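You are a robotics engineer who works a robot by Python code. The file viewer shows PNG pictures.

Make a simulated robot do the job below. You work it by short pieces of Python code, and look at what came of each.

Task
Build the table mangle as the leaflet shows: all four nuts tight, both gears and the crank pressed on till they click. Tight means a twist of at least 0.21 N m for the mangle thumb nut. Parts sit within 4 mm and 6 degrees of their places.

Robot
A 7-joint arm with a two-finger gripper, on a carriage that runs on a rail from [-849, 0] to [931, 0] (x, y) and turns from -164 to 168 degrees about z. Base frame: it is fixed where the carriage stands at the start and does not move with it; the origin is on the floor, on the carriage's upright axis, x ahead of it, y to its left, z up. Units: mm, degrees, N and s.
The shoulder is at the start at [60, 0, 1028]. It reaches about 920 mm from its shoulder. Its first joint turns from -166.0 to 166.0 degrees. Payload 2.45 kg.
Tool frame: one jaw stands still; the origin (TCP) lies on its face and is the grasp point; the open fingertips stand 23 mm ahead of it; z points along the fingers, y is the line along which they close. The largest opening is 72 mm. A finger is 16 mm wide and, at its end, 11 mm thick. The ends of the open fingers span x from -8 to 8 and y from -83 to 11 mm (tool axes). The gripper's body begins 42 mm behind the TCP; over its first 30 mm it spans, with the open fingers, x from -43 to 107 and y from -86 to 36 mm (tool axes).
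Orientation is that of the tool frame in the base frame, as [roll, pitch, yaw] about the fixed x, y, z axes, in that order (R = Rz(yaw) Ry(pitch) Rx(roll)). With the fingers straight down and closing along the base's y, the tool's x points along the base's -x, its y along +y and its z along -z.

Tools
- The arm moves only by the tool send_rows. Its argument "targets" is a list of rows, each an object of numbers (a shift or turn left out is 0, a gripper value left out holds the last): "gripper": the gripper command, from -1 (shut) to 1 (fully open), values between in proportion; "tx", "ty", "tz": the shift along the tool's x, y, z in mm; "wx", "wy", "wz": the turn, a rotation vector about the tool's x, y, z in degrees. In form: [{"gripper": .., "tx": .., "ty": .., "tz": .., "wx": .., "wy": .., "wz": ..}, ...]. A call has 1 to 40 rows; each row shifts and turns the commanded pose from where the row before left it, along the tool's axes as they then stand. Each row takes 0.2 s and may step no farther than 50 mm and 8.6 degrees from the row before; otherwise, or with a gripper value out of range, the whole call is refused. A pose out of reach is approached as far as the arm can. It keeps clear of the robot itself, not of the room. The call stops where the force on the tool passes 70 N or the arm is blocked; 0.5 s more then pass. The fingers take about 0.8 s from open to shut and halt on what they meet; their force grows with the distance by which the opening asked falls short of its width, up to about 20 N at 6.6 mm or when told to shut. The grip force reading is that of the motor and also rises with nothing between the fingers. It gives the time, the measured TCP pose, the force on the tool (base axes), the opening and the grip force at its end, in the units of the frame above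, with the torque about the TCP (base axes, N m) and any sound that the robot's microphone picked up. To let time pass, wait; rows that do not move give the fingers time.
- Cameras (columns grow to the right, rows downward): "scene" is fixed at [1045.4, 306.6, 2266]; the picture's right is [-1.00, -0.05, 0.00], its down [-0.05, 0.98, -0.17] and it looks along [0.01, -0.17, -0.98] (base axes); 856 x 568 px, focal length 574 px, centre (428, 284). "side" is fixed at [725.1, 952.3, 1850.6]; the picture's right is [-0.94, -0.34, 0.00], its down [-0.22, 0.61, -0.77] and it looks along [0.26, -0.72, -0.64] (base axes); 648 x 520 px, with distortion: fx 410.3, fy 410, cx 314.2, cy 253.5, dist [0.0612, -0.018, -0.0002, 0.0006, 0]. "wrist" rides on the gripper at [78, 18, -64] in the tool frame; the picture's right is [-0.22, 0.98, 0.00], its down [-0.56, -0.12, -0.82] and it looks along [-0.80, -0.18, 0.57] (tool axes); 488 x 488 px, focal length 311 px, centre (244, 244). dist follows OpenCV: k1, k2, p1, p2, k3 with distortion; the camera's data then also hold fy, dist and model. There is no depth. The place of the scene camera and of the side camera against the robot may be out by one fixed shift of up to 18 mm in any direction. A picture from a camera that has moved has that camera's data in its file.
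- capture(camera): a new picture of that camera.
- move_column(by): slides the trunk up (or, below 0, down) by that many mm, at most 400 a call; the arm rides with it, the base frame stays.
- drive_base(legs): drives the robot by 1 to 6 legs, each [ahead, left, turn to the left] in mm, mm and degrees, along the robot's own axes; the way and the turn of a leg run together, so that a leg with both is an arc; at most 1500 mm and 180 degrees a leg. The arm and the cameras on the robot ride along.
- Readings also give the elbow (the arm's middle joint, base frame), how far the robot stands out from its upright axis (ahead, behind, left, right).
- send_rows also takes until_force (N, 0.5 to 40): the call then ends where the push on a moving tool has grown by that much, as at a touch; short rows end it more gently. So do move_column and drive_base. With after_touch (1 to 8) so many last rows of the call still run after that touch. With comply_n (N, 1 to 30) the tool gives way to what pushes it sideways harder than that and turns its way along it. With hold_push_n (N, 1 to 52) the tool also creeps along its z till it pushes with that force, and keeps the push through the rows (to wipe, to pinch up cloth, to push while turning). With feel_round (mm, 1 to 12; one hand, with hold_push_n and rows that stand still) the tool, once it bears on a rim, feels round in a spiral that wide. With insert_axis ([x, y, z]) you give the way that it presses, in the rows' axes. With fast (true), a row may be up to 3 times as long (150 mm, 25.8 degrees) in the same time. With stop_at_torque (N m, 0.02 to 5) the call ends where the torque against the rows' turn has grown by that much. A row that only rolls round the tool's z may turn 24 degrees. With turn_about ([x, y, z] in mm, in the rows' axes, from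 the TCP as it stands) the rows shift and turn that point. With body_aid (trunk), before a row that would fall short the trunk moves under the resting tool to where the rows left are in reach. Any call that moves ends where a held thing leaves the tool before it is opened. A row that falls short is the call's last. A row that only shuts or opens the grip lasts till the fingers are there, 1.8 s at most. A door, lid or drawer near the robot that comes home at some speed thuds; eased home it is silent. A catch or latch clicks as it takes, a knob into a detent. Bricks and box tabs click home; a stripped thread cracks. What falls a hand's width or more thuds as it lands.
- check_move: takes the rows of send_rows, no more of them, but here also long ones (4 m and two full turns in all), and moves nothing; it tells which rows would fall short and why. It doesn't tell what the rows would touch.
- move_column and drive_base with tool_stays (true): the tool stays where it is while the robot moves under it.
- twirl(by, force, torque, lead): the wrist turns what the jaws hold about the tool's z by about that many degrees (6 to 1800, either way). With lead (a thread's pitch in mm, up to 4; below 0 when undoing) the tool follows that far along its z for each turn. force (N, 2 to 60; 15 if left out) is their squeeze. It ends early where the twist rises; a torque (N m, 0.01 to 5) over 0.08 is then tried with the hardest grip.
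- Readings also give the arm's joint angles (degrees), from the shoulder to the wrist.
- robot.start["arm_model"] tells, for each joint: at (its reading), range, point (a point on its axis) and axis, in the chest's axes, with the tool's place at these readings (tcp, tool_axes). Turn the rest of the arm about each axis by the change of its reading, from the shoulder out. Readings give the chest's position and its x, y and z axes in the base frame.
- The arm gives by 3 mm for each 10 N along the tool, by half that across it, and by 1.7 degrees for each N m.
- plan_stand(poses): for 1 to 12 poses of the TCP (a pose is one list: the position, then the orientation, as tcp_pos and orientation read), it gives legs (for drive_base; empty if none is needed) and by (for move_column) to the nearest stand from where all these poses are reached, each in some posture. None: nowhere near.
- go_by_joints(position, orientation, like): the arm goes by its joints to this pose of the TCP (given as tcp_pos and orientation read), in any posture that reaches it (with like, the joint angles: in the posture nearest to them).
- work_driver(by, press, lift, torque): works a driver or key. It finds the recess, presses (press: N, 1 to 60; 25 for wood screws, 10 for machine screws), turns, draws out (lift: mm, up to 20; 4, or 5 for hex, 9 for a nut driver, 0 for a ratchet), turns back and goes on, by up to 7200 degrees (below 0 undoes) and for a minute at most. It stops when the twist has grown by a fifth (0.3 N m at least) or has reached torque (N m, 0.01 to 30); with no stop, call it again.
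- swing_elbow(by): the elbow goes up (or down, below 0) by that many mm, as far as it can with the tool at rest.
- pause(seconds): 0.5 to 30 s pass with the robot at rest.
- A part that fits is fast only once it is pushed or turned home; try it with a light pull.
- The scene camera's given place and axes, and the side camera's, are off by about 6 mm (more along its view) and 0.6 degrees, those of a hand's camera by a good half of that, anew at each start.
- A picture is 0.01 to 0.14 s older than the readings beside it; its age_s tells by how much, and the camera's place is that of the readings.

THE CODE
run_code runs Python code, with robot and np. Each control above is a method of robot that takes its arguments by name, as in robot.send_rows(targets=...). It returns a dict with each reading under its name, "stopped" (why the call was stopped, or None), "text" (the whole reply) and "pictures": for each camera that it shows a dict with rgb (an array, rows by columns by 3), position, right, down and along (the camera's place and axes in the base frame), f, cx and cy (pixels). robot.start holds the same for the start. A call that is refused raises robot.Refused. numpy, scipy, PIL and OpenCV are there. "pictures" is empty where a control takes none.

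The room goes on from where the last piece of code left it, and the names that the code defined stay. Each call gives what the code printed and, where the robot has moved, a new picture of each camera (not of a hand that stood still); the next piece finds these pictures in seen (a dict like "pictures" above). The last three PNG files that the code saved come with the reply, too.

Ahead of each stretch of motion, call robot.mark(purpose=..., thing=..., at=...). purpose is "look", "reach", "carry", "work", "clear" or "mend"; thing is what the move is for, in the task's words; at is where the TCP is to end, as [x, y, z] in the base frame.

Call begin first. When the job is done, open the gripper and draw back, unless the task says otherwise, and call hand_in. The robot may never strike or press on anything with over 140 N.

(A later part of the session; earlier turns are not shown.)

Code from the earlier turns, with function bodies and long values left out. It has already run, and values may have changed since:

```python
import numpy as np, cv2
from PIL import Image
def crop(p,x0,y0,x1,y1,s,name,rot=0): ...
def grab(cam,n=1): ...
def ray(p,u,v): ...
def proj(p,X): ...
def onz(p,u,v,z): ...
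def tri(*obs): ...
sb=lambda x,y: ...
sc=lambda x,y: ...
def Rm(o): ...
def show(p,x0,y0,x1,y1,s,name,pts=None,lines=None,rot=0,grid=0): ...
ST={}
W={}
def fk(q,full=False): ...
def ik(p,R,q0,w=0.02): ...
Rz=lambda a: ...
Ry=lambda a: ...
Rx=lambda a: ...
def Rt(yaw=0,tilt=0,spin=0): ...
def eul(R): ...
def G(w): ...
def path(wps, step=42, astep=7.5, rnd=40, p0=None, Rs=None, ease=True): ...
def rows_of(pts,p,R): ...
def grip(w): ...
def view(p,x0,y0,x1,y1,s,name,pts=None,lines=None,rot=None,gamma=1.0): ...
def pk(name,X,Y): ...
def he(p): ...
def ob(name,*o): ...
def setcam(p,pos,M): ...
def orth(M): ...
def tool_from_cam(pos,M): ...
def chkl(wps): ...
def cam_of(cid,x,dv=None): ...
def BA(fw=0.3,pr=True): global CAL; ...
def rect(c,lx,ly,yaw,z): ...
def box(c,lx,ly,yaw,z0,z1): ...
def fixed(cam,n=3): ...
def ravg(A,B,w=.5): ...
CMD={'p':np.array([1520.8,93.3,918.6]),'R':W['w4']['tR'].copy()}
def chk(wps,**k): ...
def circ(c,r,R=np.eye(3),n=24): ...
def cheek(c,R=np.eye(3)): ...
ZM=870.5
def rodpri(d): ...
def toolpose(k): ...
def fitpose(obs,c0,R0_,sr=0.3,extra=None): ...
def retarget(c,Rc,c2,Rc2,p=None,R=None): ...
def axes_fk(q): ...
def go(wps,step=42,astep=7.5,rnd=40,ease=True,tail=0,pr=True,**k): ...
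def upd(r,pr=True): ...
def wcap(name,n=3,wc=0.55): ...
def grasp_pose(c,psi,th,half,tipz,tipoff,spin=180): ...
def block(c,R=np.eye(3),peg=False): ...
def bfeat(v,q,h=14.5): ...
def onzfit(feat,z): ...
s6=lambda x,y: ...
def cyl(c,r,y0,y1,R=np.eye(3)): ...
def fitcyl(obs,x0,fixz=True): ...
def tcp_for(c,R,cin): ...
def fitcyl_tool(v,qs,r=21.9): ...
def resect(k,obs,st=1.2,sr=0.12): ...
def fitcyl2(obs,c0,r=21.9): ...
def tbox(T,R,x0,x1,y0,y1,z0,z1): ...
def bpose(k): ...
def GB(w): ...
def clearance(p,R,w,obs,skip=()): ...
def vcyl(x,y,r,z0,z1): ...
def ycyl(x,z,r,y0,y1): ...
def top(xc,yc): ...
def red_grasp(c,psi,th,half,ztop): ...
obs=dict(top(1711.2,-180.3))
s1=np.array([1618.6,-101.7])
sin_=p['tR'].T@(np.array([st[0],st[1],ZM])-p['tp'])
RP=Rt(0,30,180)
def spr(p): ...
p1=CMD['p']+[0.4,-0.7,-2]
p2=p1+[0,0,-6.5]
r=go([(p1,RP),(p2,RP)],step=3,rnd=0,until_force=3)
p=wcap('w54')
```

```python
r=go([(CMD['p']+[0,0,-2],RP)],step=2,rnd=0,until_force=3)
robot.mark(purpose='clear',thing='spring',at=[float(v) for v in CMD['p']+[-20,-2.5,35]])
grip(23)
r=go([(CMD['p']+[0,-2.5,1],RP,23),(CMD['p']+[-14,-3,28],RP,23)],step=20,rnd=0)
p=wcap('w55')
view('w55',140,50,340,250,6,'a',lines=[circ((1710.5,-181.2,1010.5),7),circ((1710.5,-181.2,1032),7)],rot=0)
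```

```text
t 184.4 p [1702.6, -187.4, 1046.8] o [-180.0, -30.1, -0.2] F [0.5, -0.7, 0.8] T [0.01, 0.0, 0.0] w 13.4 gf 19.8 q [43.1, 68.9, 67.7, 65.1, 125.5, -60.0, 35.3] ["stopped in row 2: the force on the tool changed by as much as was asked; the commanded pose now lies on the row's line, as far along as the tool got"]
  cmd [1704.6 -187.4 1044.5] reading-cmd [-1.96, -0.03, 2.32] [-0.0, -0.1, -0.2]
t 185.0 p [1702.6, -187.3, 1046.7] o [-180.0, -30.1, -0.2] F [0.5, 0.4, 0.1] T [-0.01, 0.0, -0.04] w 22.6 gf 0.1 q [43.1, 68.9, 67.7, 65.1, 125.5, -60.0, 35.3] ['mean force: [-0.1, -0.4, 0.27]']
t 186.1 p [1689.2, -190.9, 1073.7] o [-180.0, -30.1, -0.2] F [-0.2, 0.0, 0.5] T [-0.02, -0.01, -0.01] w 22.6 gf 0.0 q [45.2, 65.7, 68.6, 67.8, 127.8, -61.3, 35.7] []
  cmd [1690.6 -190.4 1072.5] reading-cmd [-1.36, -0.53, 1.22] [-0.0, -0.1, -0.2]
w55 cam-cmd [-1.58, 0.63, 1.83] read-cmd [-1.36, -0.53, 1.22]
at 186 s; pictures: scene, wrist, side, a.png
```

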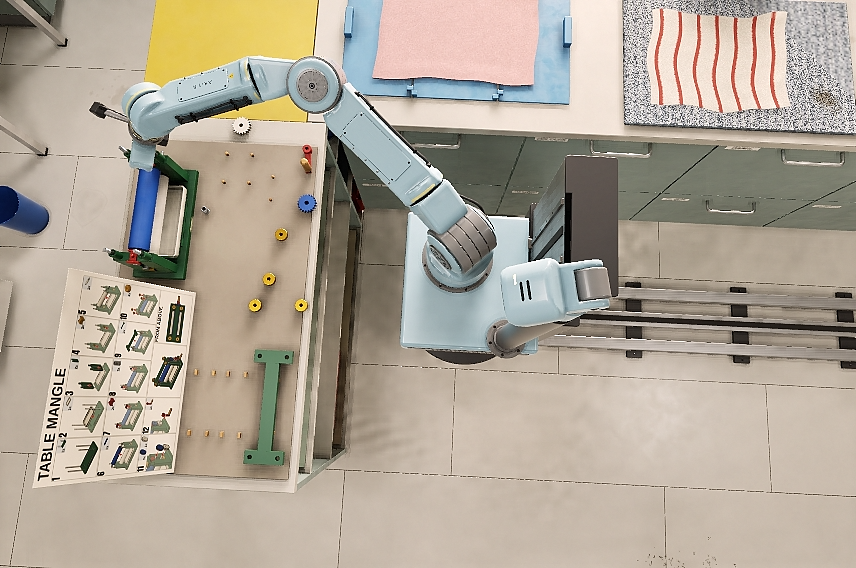

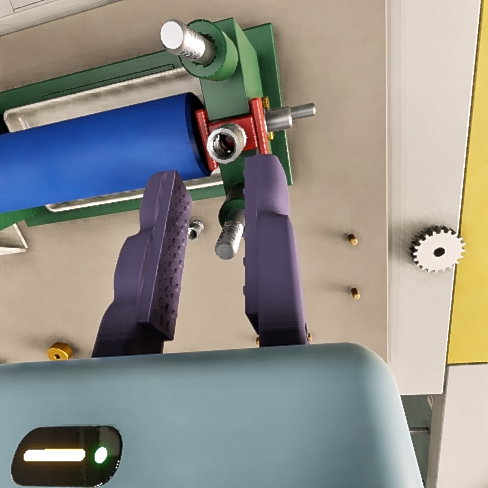

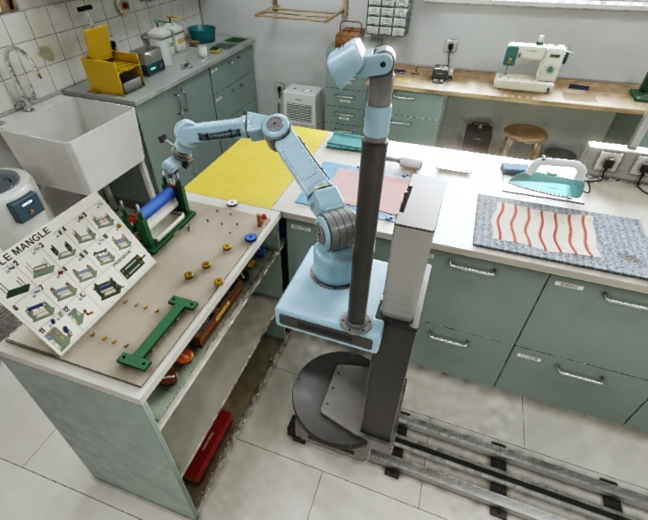

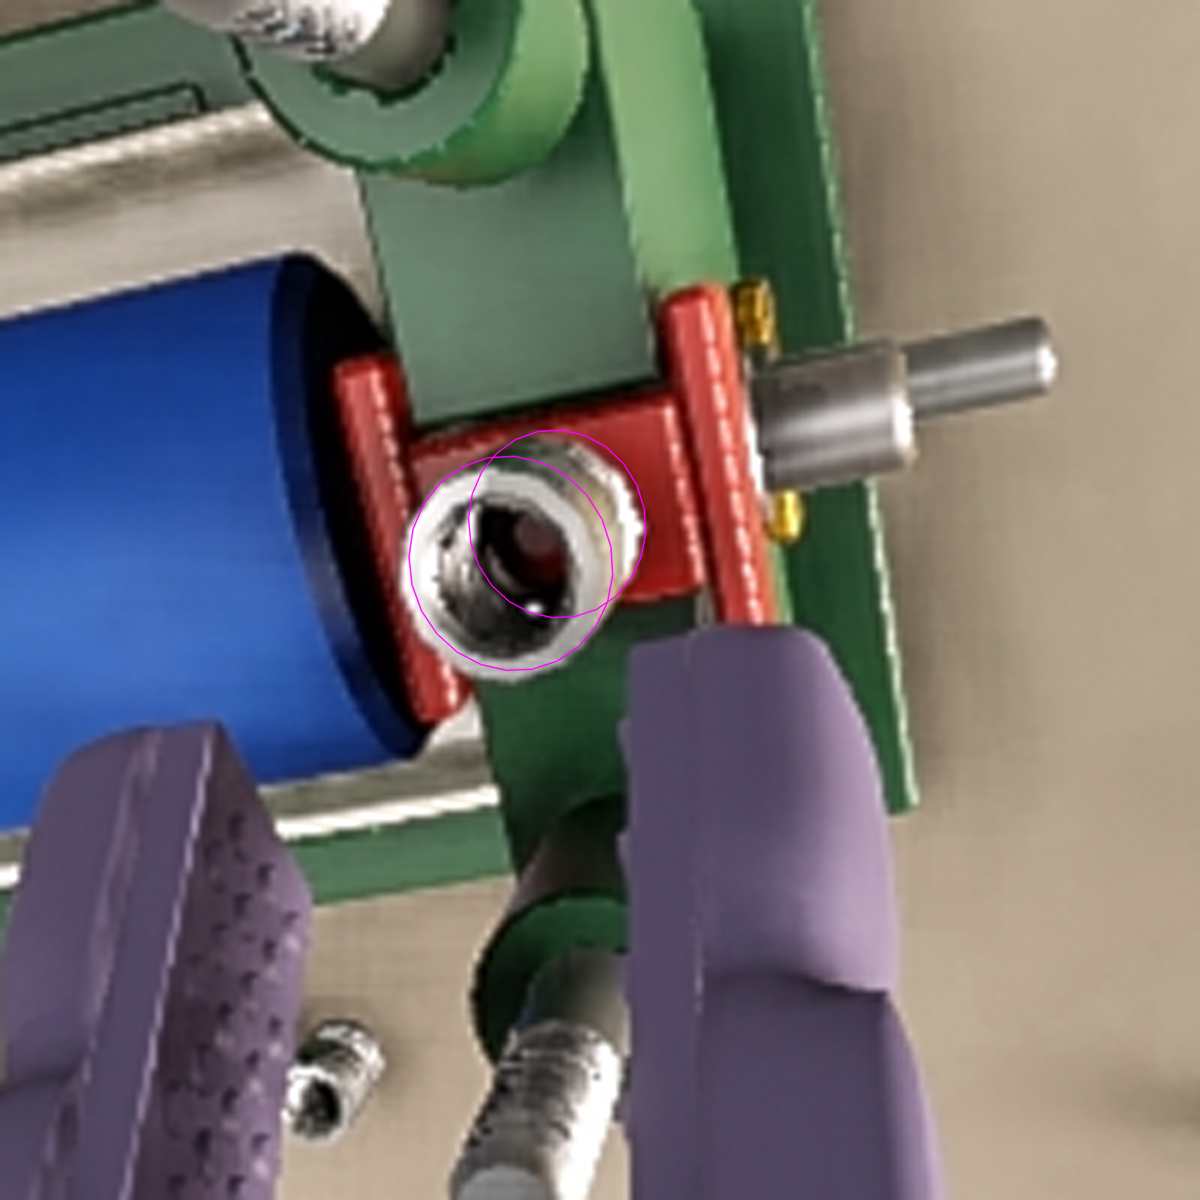

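```python
pg,Rg=grasp_pose(s1,0,30,10,883,6); pre=pg+[-3,0,24]
wps=[(np.array([1640,-188,1085.]),Rg,23),(pre+[-5,-2,75],Rg,23),(pre,Rg,23)]
mn=[]
for pp,RR,w in path(wps+[(pg,Rg,23)],p0=CMD['p'],Rs=CMD['R'],rnd=25,step=15)[0]:
    c=clearance(pp,RR,w or 40,obs); k=min(c,key=lambda k:c[k][1]); mn.append((c[k][1],k,c[k][0],np.round(pp).tolist()))
print(sorted(mn)[:6])
if min(mn)[0]>4:
    robot.mark(purpose='reach',thing='spring',at=[float(v) for v in pg])
    r=go(wps,rnd=25)
    wcap('w56')
    view('w56',190,130,290,230,10,'c',lines=[circ((s1[0],s1[1],ZM),7),circ((s1[0],s1[1],892),7)],rot=0)
```

```text
[(5.1, 'rodn', 'fix', [1669.0, -189.0, 1078.0]), (5.6, 'rodn', 'fix', [1656.0, -188.0, 1081.0]), (5.7, 'rodn', 'fix', [1684.0, -190.0, 1074.0]), (10.1, 'roller', 'cam', [1613.0, -112.0, 903.0]), (11.8, 'roller', 'cam', [1613.0, -112.0, 907.0]), (12.7, 'rodn', 'fix', [1645.0, -185.0, 1080.0])]
t 188.1 p [1607.3, -111.5, 929.0] o [-179.8, -30.1, -0.2] F [0.7, 0.3, 0.0] T [0.04, 0.01, -0.01] w 22.6 gf 0.0 q [45.1, 64.9, 54.7, 98.1, 93.1, -39.4, 70.6] []
  cmd [1610.1 -111.7  926.9] reading-cmd [-2.8, 0.2, 2.08] [0.17, -0.1, -0.1]
w56 cam-cmd [-3.15, 1.12, 1.48] read-cmd [-2.8, 0.2, 2.08]
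at 188 s; pictures: scene, wrist, side, c.png
```

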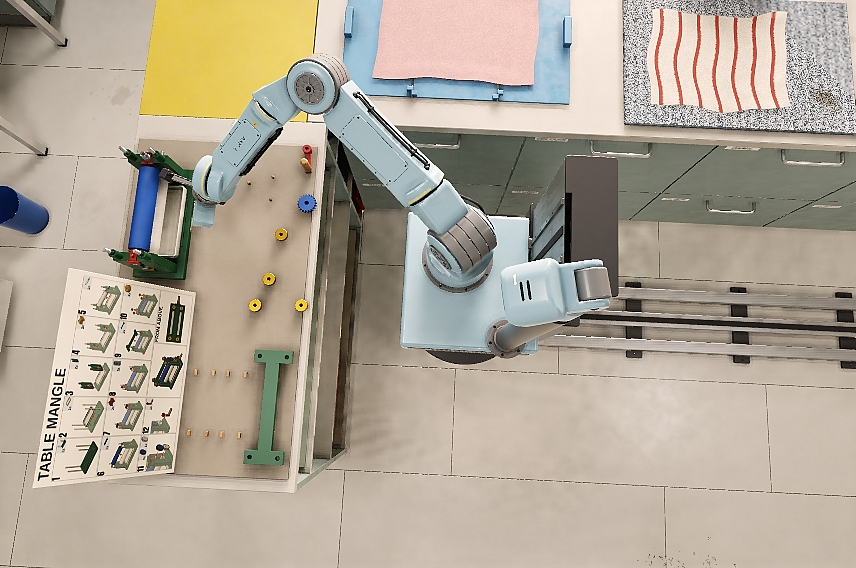

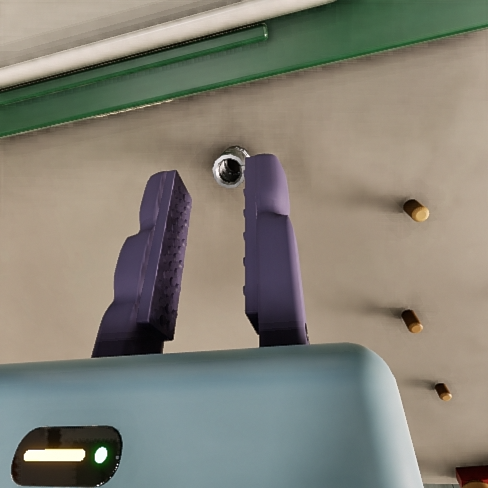

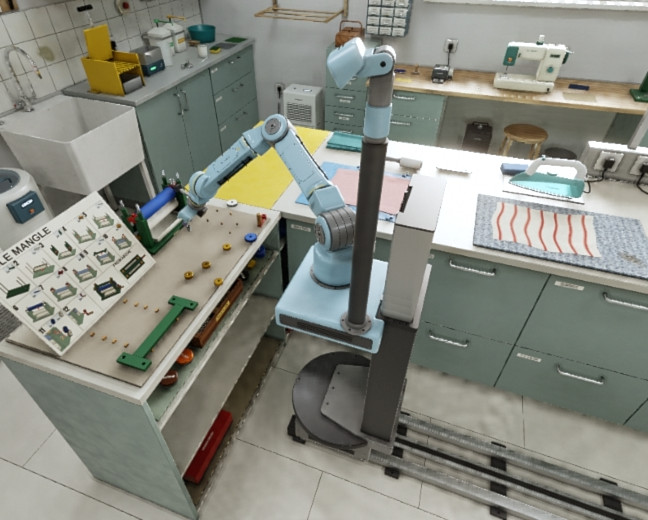

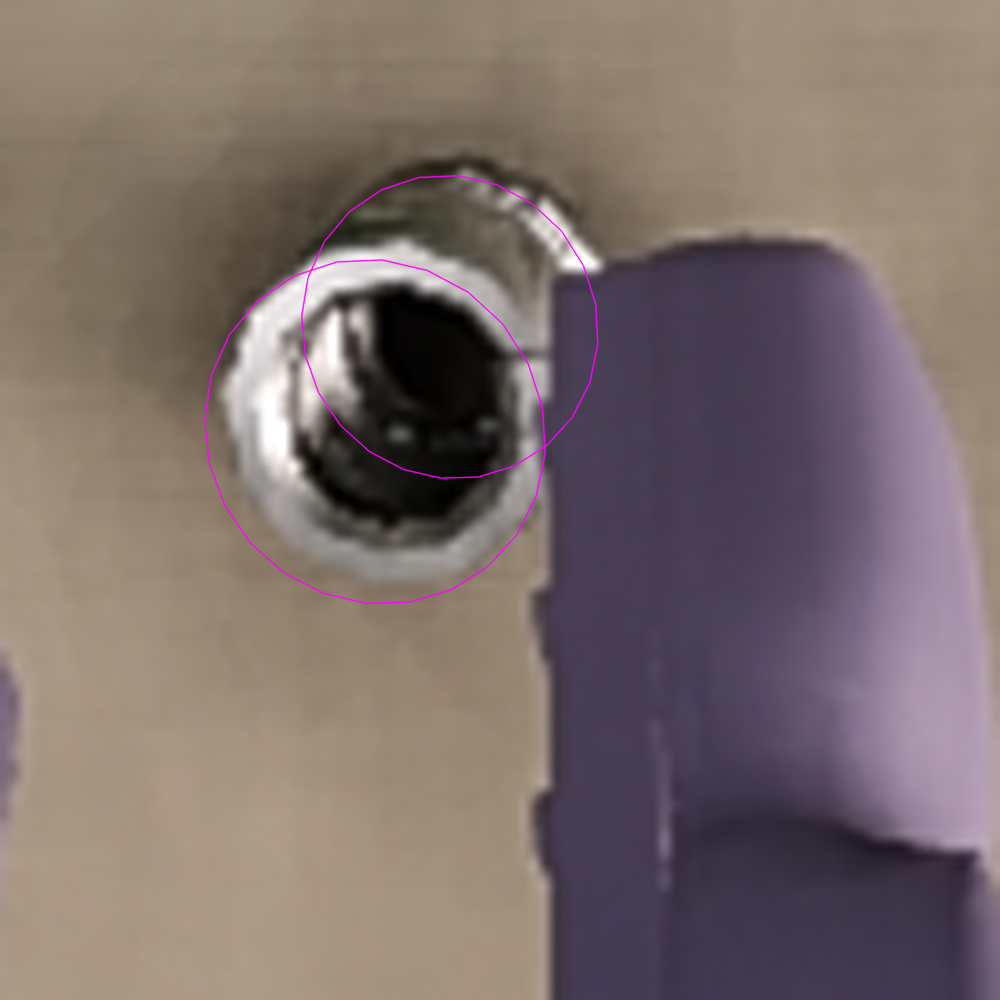

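```python
s1=onz(*pk('c',393,410),892)[:2]; print(s1)
pg,Rg=grasp_pose(s1,0,30,10,883,6)
r=go([(pg,Rg)],step=14,until_force=4); print(r['stopped'])
if not r['stopped']:
    r=go([(pg-2.6*Rg[:,1],Rg)],ease=False)
    grip(0)
wcap('w57')
view('w57',180,120,300,240,8,'a',lines=spr(W['w57']),rot=0)
```

```text
[1619.5 -102.7]
t 189.4 p [1612.3, -112.3, 905.3] o [-179.8, -30.1, -0.2] F [-0.1, 1.3, -0.4] T [0.0, 0.02, 0.02] w 22.6 gf 0.0 q [44.3, 67.6, 54.0, 96.7, 90.1, -39.4, 71.8] []
  cmd [1614.  -112.7  902.9] reading-cmd [-1.7, 0.38, 2.38] [0.17, -0.1, -0.1]
None
t 189.9 p [1612.6, -109.5, 906.3] o [-179.9, -30.1, -0.2] F [-0.2, 0.0, -1.3] T [-0.01, 0.01, -0.06] w 22.6 gf 0.1 q [44.1, 67.5, 54.0, 96.8, 90.0, -39.5, 72.3] []
  cmd [1614.  -110.1  902.9] reading-cmd [-1.4, 0.58, 3.38] [0.09, -0.1, -0.15]
t 190.7 p [1612.5, -109.7, 906.3] o [-179.9, -30.1, -0.2] F [0.8, 0.0, -1.5] T [0.01, 0.0, 0.01] w 13.2 gf 19.7 q [44.1, 67.5, 54.0, 96.8, 89.9, -39.5, 72.3] ['mean force: [0.31, 0.26, -0.01]']
w57 cam-cmd [-1.25, 0.58, 3.92] read-cmd [-1.5, 0.38, 3.38]
at 191 s; pictures: scene, wrist, side, a.png
```

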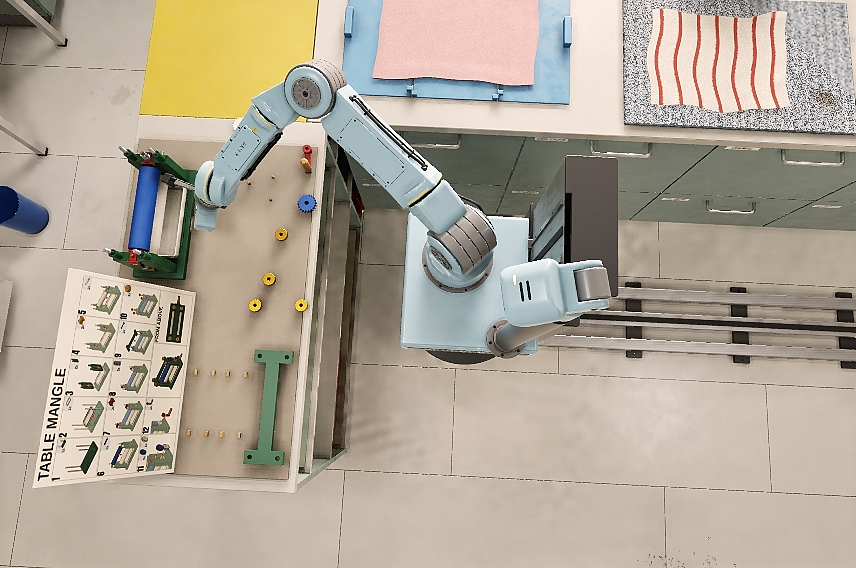

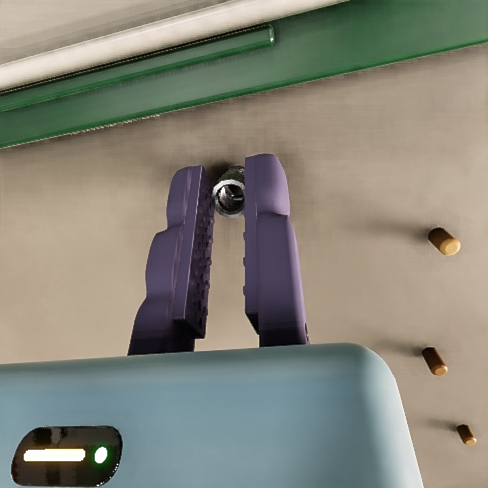

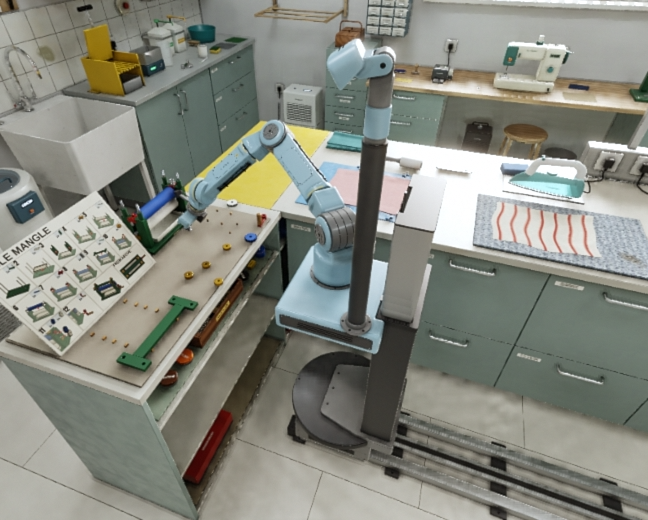

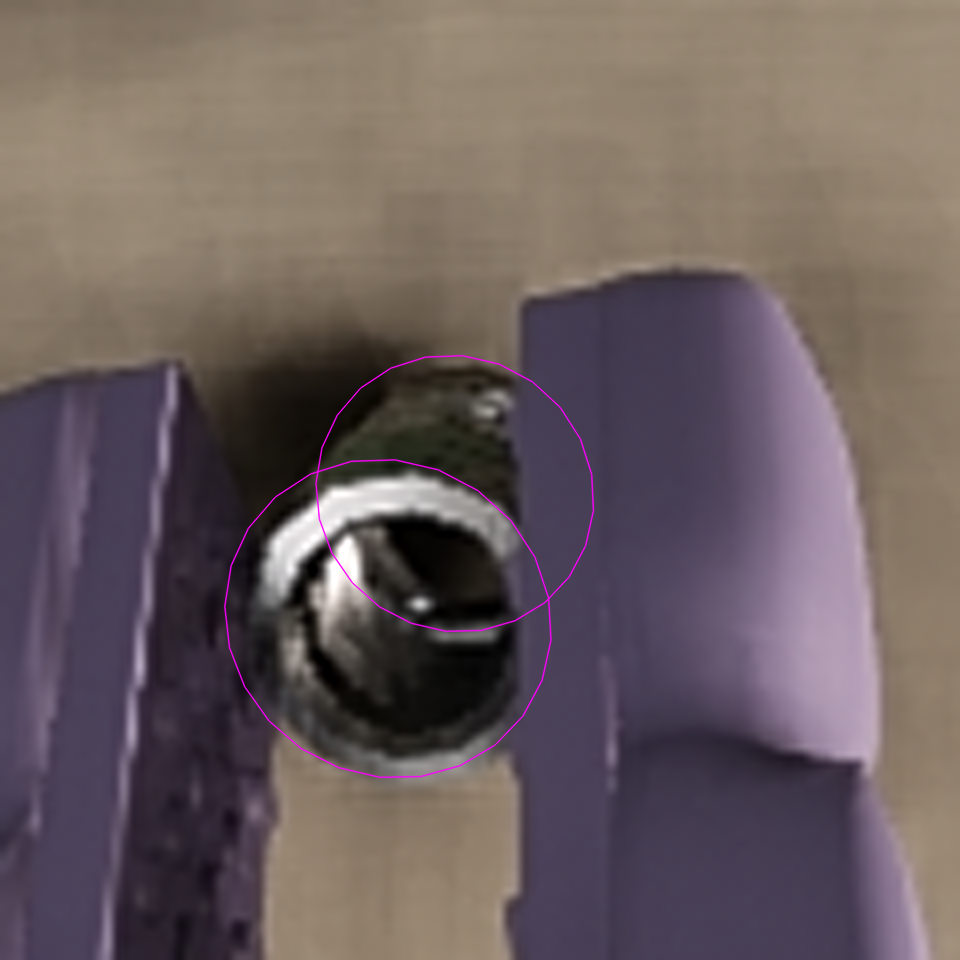

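```python
p=W['w57']; st=onz(*pk('a',404,626),889.8); print(st)
sin_=p['tR'].T@(np.array([st[0],st[1],st[2]-21.3])-p['tp']); print(sin_)
pP=tcp_for([1710.6,50.2,1022.5],RP,sin_); print(pP)
obsL=dict(top(1710.8,51.0)); obsL['roller']=obs['roller']
wps=[(CMD['p']+[-3,0,70],CMD['R']),(np.array([1640,-25,1105.]),RP),(pP+[0,0,60],RP),(pP,RP)]
for pp,RR,w in path(wps,p0=CMD['p'],Rs=CMD['R'],rnd=25,step=20)[0]:
    c=clearance(pp,RR,13.4,obsL); k=min(c,key=lambda k:c[k][1]); S=pp+RR@sin_; print(np.round(pp),np.round(S),k,c[k],round(float(np.linalg.norm(obsL['rodn']-S,axis=1).min()),1))
```

```text
[1618.8 -103.9  889.8]
[-13.4  -6.   33.9]
[1705.3   44.2 1058.6]
[1614. -110.  912.] [1619. -104.  876.] roller ('cam', 13.6) 227.7
[1613. -110.  931.] [1618. -104.  895.] roller ('cam', 26.7) 215.2
[1612. -110.  950.] [1617. -104.  914.] roller ('cam', 42.9) 203.6
[1612. -108.  968.] [1617. -102.  932.] roller ('cam', 58.5) 191.4
[1614. -102.  985.] [1619.  -96.  949.] roller ('fix', 59.5) 177.3
[1617.  -92. 1001.] [1622.  -86.  965.] roller ('fix', 53.7) 161.1
[1620.  -82. 1016.] [1626.  -76.  980.] roller ('fix', 50.8) 145.1
[1624.  -72. 1032.] [1629.  -66.  996.] roller ('fix', 51.4) 129.7
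[1627.  -62. 1047.] [1633.  -56. 1011.] roller ('fix', 55.4) 115.4
[1631.  -52. 1063.] [1636.  -46. 1027.] roller ('fix', 62.2) 102.6
[1634.  -42. 1078.] [1639.  -36. 1042.] rodn ('mov', 64.9) 91.6
[1638.  -32. 1093.] [1644.  -26. 1057.] rodn ('mov', 54.4) 80.6
[1646.  -20. 1103.] [1651.  -14. 1067.] rodn ('mov', 44.2) 67.0
[1657.   -7. 1108.] [1662.   -2. 1072.] rodn ('mov', 33.0) 51.3
[1669.    6. 1111.] [1675.   12. 1075.] rodn ('mov', 21.5) 35.6
[1682.   20. 1114.] [1687.   26. 1078.] rodn ('mov', 20.8) 24.2
[1694.   33. 1115.] [1700.   38. 1079.] rodn ('mov', 27.1) 22.5
[1702.   41. 1110.] [1707.   47. 1074.] rodn ('mov', 29.2) 25.4
[1705.   44. 1096.] [1711.   50. 1060.] rodf ('mov', 19.5) 27.8
[1705.   44. 1077.] [1711.   50. 1041.] rodf ('mov', 16.2) 27.8
[1705.   44. 1064.] [1711.   50. 1028.] rodn ('mov', 10.4) 28.9
[1705.   44. 1059.] [1711.   50. 1022.] rodn ('mov', 8.0) 30.9
at 191 s; pictures: none, as the robot has not moved
```

```python
robot.mark(purpose='carry',thing='spring',at=[float(v) for v in pP+[0,0,-11]])
wps=[(CMD['p']+[-3,0,70],CMD['R']),(np.array([1640,-25,1108.]),RP),(pP+[0,0,60],RP),(pP,RP)]
r=go(wps,rnd=25)
p=wcap('w58')
view('w58',140,90,300,250,7,'a',lines=spr(p)+block([1710.6,50.2,997.5],np.eye(3),True),rot=0)
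view('w58',140,90,300,250,7,'b',rot=0)
```

```text
t 193.6 p [1703.2, 43.1, 1060.9] o [-179.9, -30.1, -0.2] F [-0.9, 0.4, -0.7] T [0.01, -0.01, 0.02] w 13.2 gf 19.3 q [23.4, 61.2, 59.7, 72.8, 121.7, -59.2, 62.2] []
  cmd [1705.3   44.2 1058.6] reading-cmd [-2.09, -1.14, 2.33] [0.09, -0.1, -0.15]
w58 cam-cmd [-1.82, 0.39, 3.21] read-cmd [-2.09, -1.14, 2.33]
at 194 s; pictures: scene, wrist, side, a.png, b.png
```

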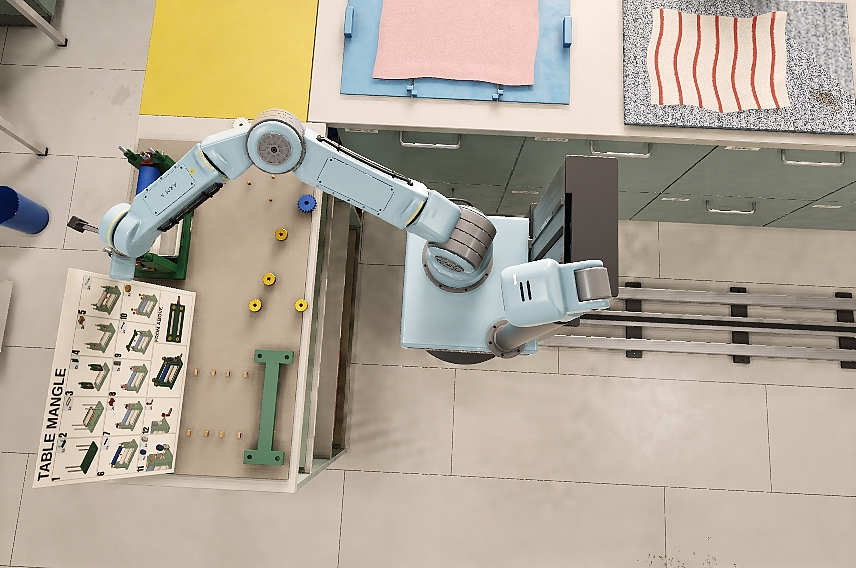

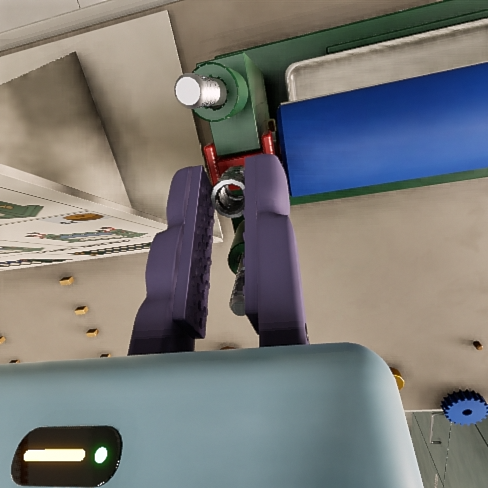

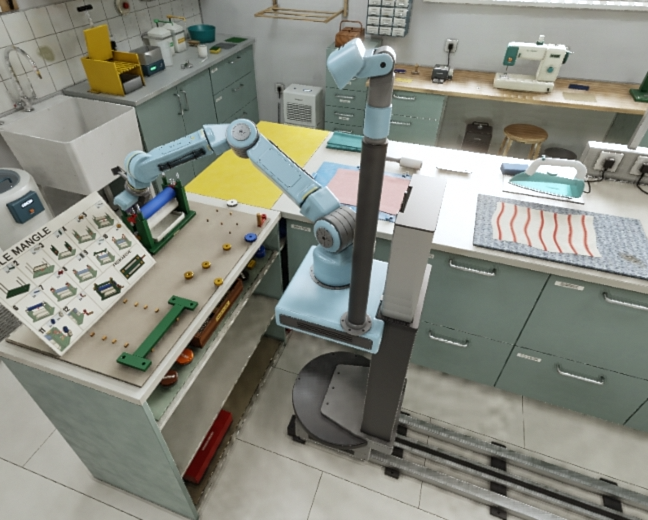

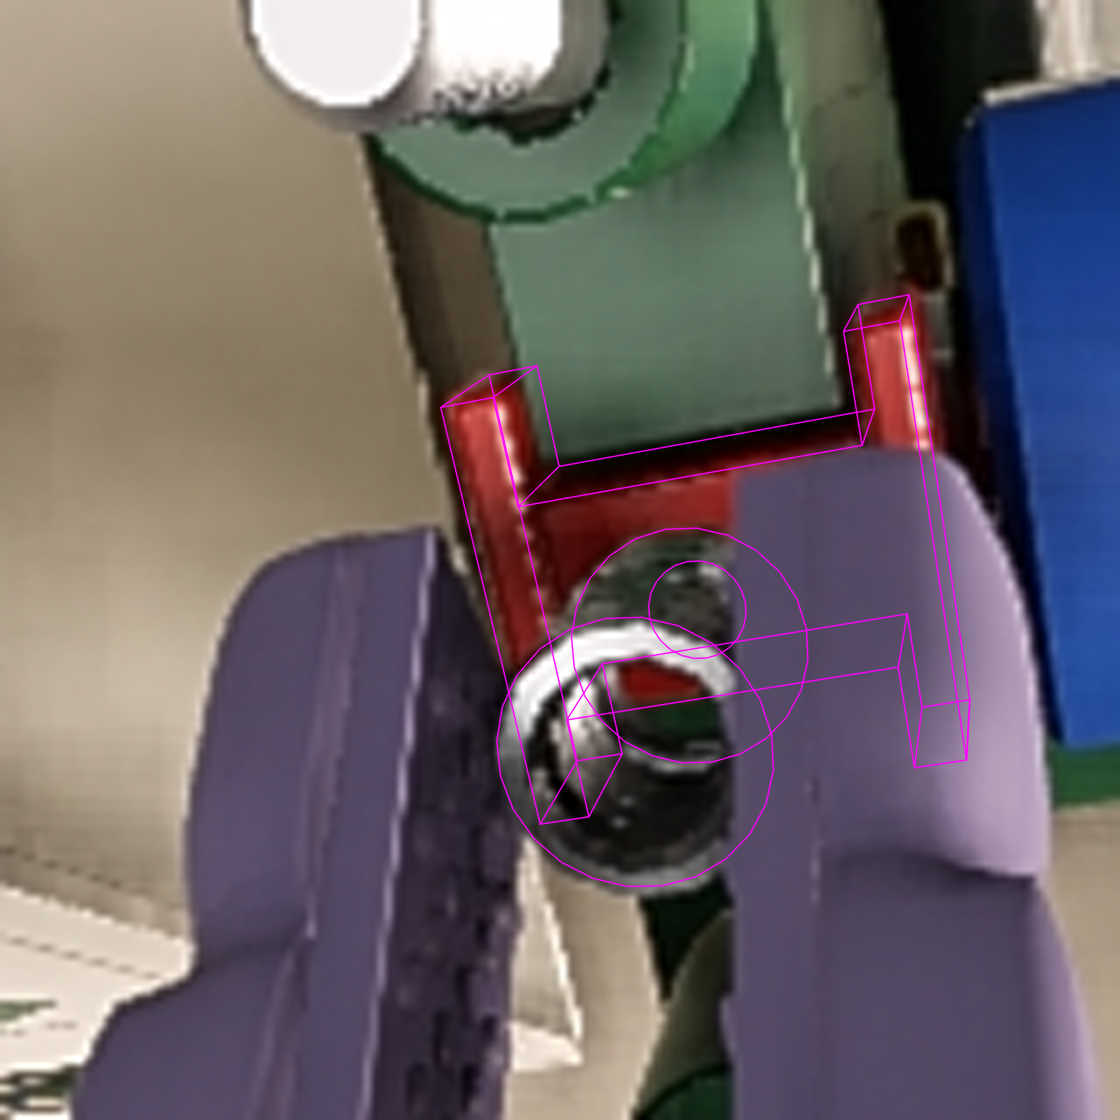

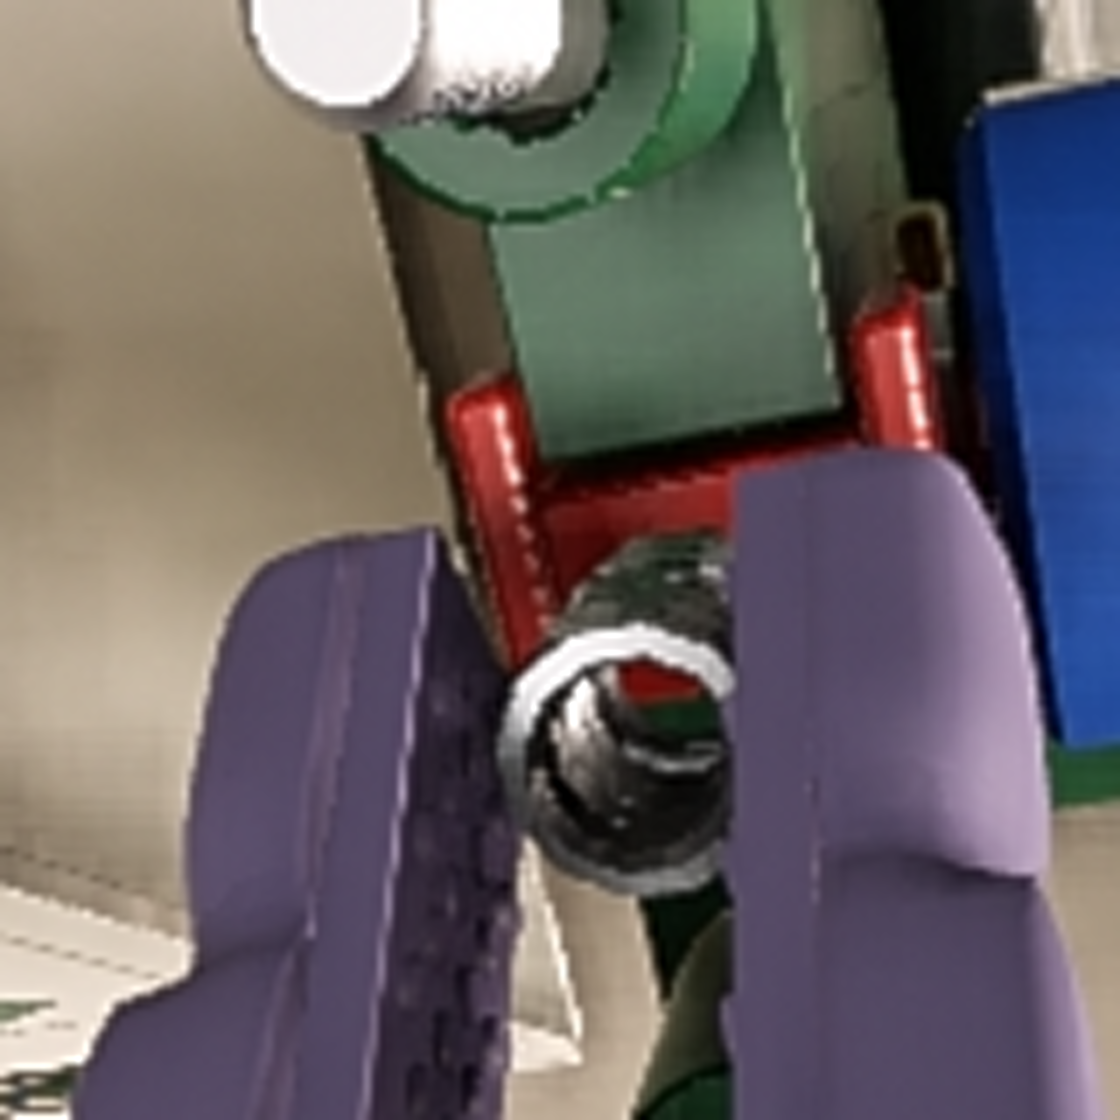

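```python
p1=CMD['p']+[1.5,-0.2,-3.5]; p2=p1+[0,0,-10]
r=go([(p1,RP),(p2,RP)],step=4,rnd=0,until_force=3)
print(r['stopped'], CMD['p']+RP@sin_)
p=wcap('w59')
view('w59',140,90,300,250,7,'a',lines=spr(p)+block([1711,50,997.5],np.eye(3),True),rot=0)
```

```text
t 195.1 p [1706.8, 43.7, 1049.0] o [-179.9, -30.2, -0.2] F [-0.3, -0.7, 2.7] T [0.01, -0.01, 0.02] w 13.2 gf 19.9 q [23.0, 62.1, 59.0, 72.7, 120.5, -58.1, 62.5] []
  cmd [1706.8   44.  1045.1] reading-cmd [0.01, -0.34, 3.93] [0.09, -0.2, -0.15]
None [1712.1   50.  1009. ]
w59 cam-cmd [-1.08, 0.4, 4.6] read-cmd [0.01, -0.34, 3.93]
at 195 s; pictures: scene, wrist, side, a.png
```

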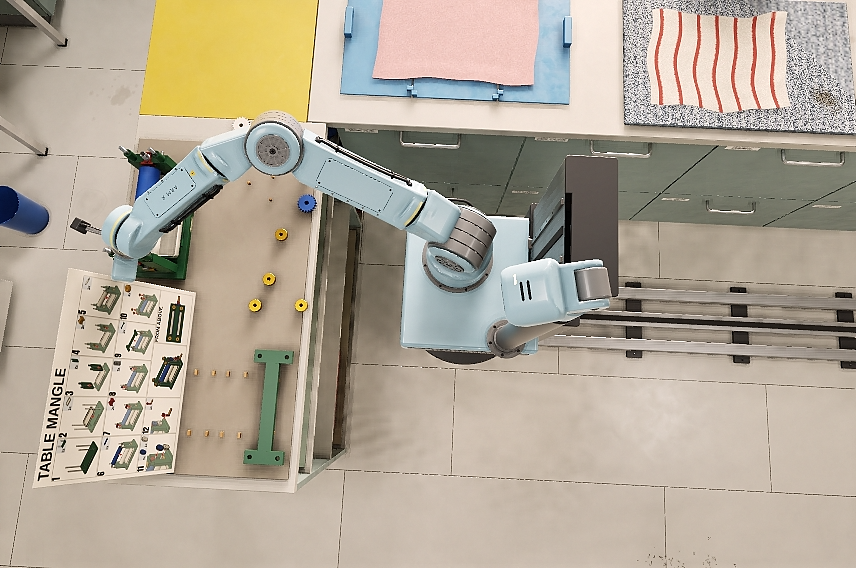

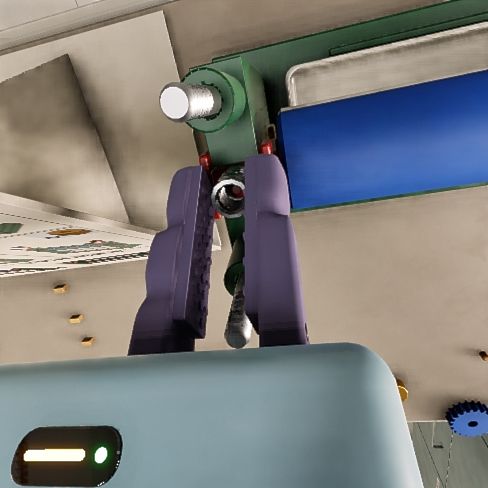

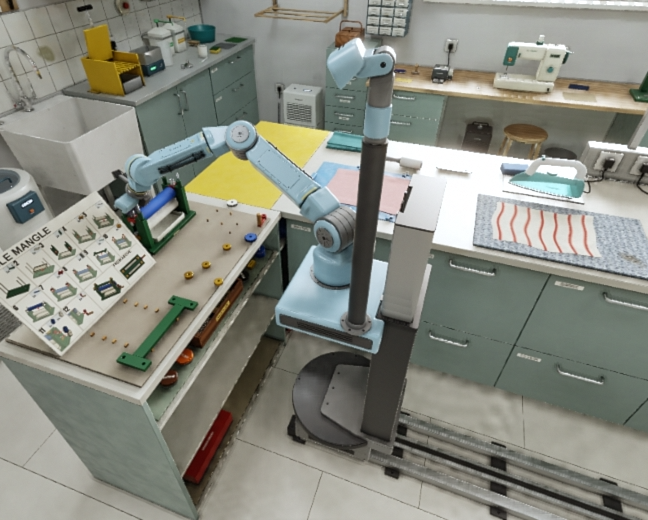

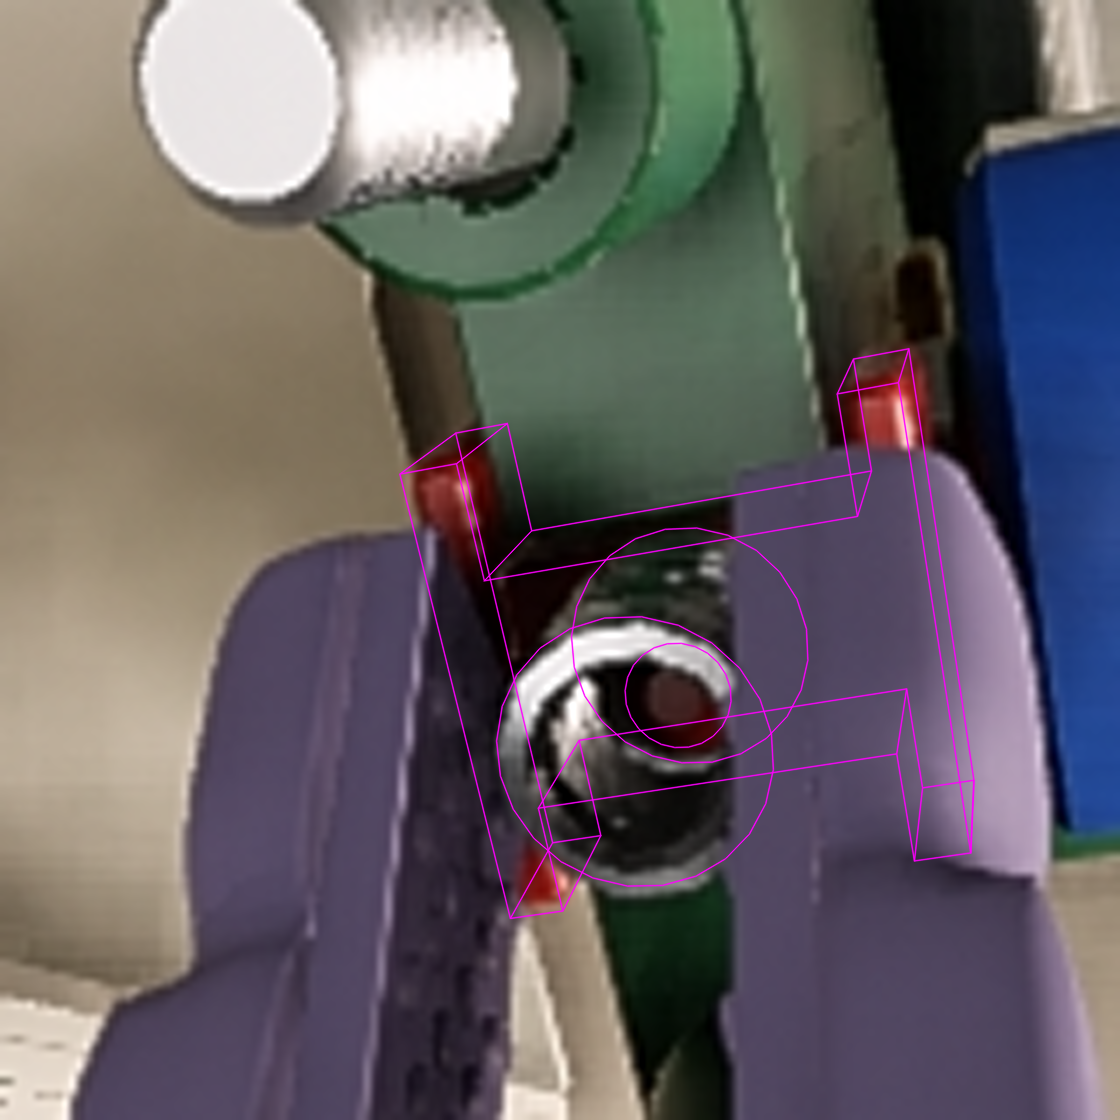

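```python
s0=robot.start['pictures']['scene']['rgb'].astype(np.float32)
cur=np.mean([robot.capture(camera='scene')['pictures']['scene']['rgb'].astype(np.float32) for _ in range(3)],0)
a=np.concatenate([s0[130:300,90:230],cur[130:300,90:230]],1).astype(np.uint8)
Image.fromarray(cv2.resize(a,None,fx=5,fy=5,interpolation=cv2.INTER_CUBIC)).save('a.png')
def edge(im,y0,y1,x0,x1):
    g=im[y0:y1,x0:x1,0]; g=(g-g[:,:2].mean())/(g[:,-2:].mean()-g[:,:2].mean()); return x1-g.sum(1).mean()
for y0,y1,x0,x1 in ((176,186,193,204),(268,277,182,193)):
    print(edge(s0,y0,y1,x0,x1),edge(cur,y0,y1,x0,x1))
print(robot.start['text'][:1500])
```

```text
200.2274 198.1818
189.12932 187.30318
clock: 0.0
tcp_pos: [335.0, -305.4, 1132.4]
orientation: [179.9, 0.0, 180.0]
contact_force: [-0.1, 0.9, -0.4]
ft_torque: [0.01, -0.01, 0.01]
width: 72.0
gripper_force: 0.0
joint angles: [72.7, 10.3, 28.5, 107.0, -26.6, 75.5, -63.3]
elbow: [108.6, -95.2, 1420.6]
trunk travel left (down, up): [-511.0, 79.0]
robot x, y, heading: [-1.5, -2.0, -0.0]
stands out: [1141.0, 1059.0, 232.0, 391.0]
chest position: [0.3, 0.6, 1027.7]
chest axes: [[1.0, 0.0, 0.0], [0.0, 1.0, 0.0], [0.0, 0.0, 1.0]]
at 195 s; pictures: a.png
```

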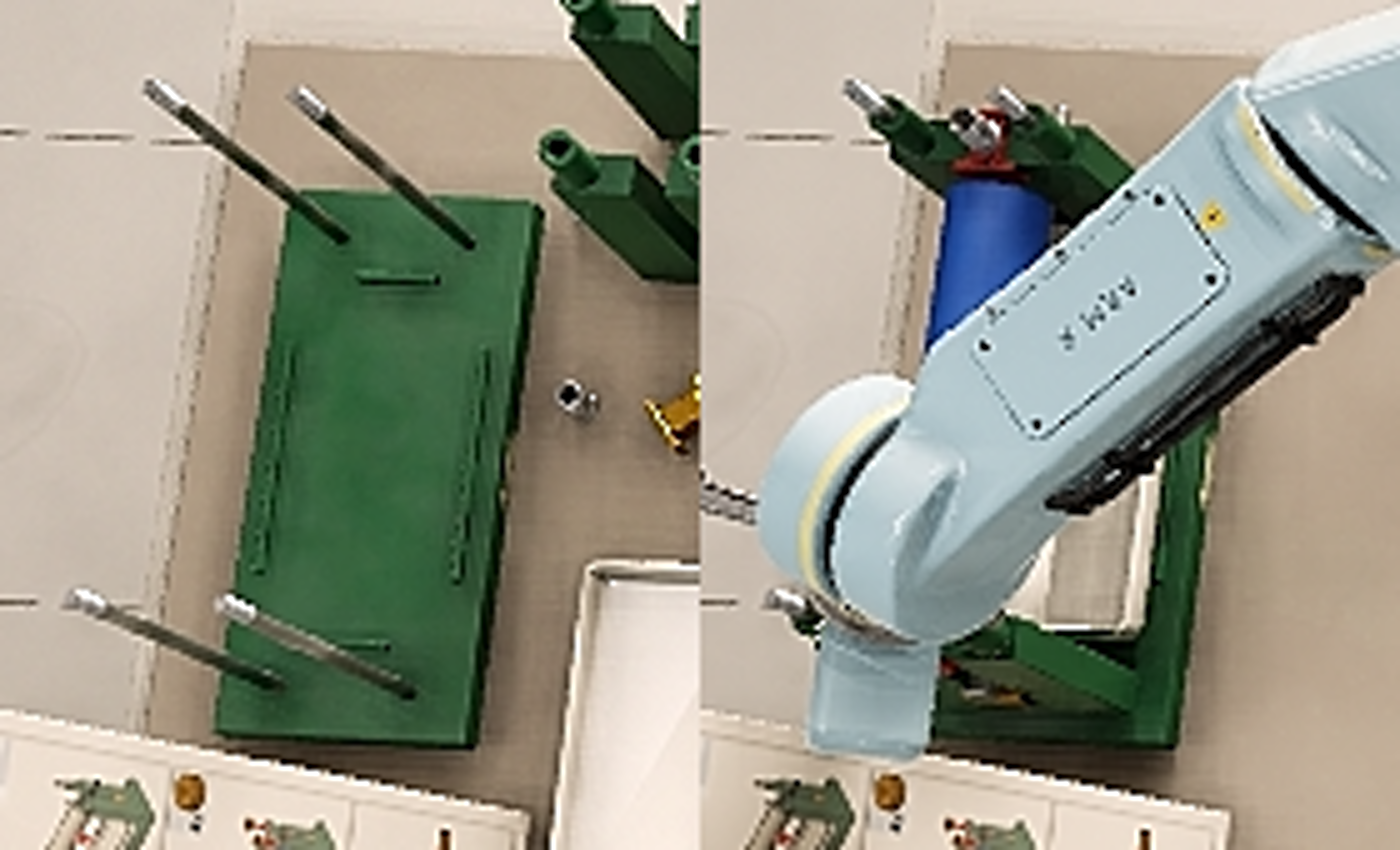

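```python
from scipy.ndimage import shift as ndshift
from scipy.optimize import minimize
def reg(A,B,x0,y0,x1,y1):
    a=A[y0:y1,x0:x1].reshape(-1,3)
    def f(s):
        b=np.stack([ndshift(B[y0-5:y1+5,x0-5:x1+5,k],s[::-1],order=3,mode='nearest')[5:-5,5:-5] for k in range(3)],-1).reshape(-1,3)
        e=0
        for k in range(3):
            M=np.c_[b[:,k],np.ones(len(b))]; e+=((M@np.linalg.lstsq(M,a[:,k],rcond=None)[0]-a[:,k])**2).mean()
        return e
    r=minimize(f,[0.1,0.1],method='Nelder-Mead'); return np.round(r.x,2),round(r.fun)
for nm,b in dict(rodFR=(116,143,125,151),rodNR=(146,145,153,152),corner=(178,273,190,283),rodFL=(100,245,109,253),leaf=(188,288,200,298),matc=(135,135,146,143)).items():
    print(nm,reg(s0,cur,*b))
a=np.concatenate([s0[240:290,95:195],cur[240:290,95:195]],0).astype(np.uint8)
Image.fromarray(cv2.resize(a,None,fx=10,fy=10,interpolation=cv2.INTER_CUBIC)).save('a.png')
```

```text
rodFR (array([-0.,  0.]), 29)
rodNR (array([-0.1, -0.1]), 126)
corner (array([ 0., -0.]), 936)
rodFL (array([-0.,  0.]), 215)
leaf (array([-0.2, -0.1]), 1191)
matc (array([-0., -0.]), 6)
at 195 s; pictures: a.png
```

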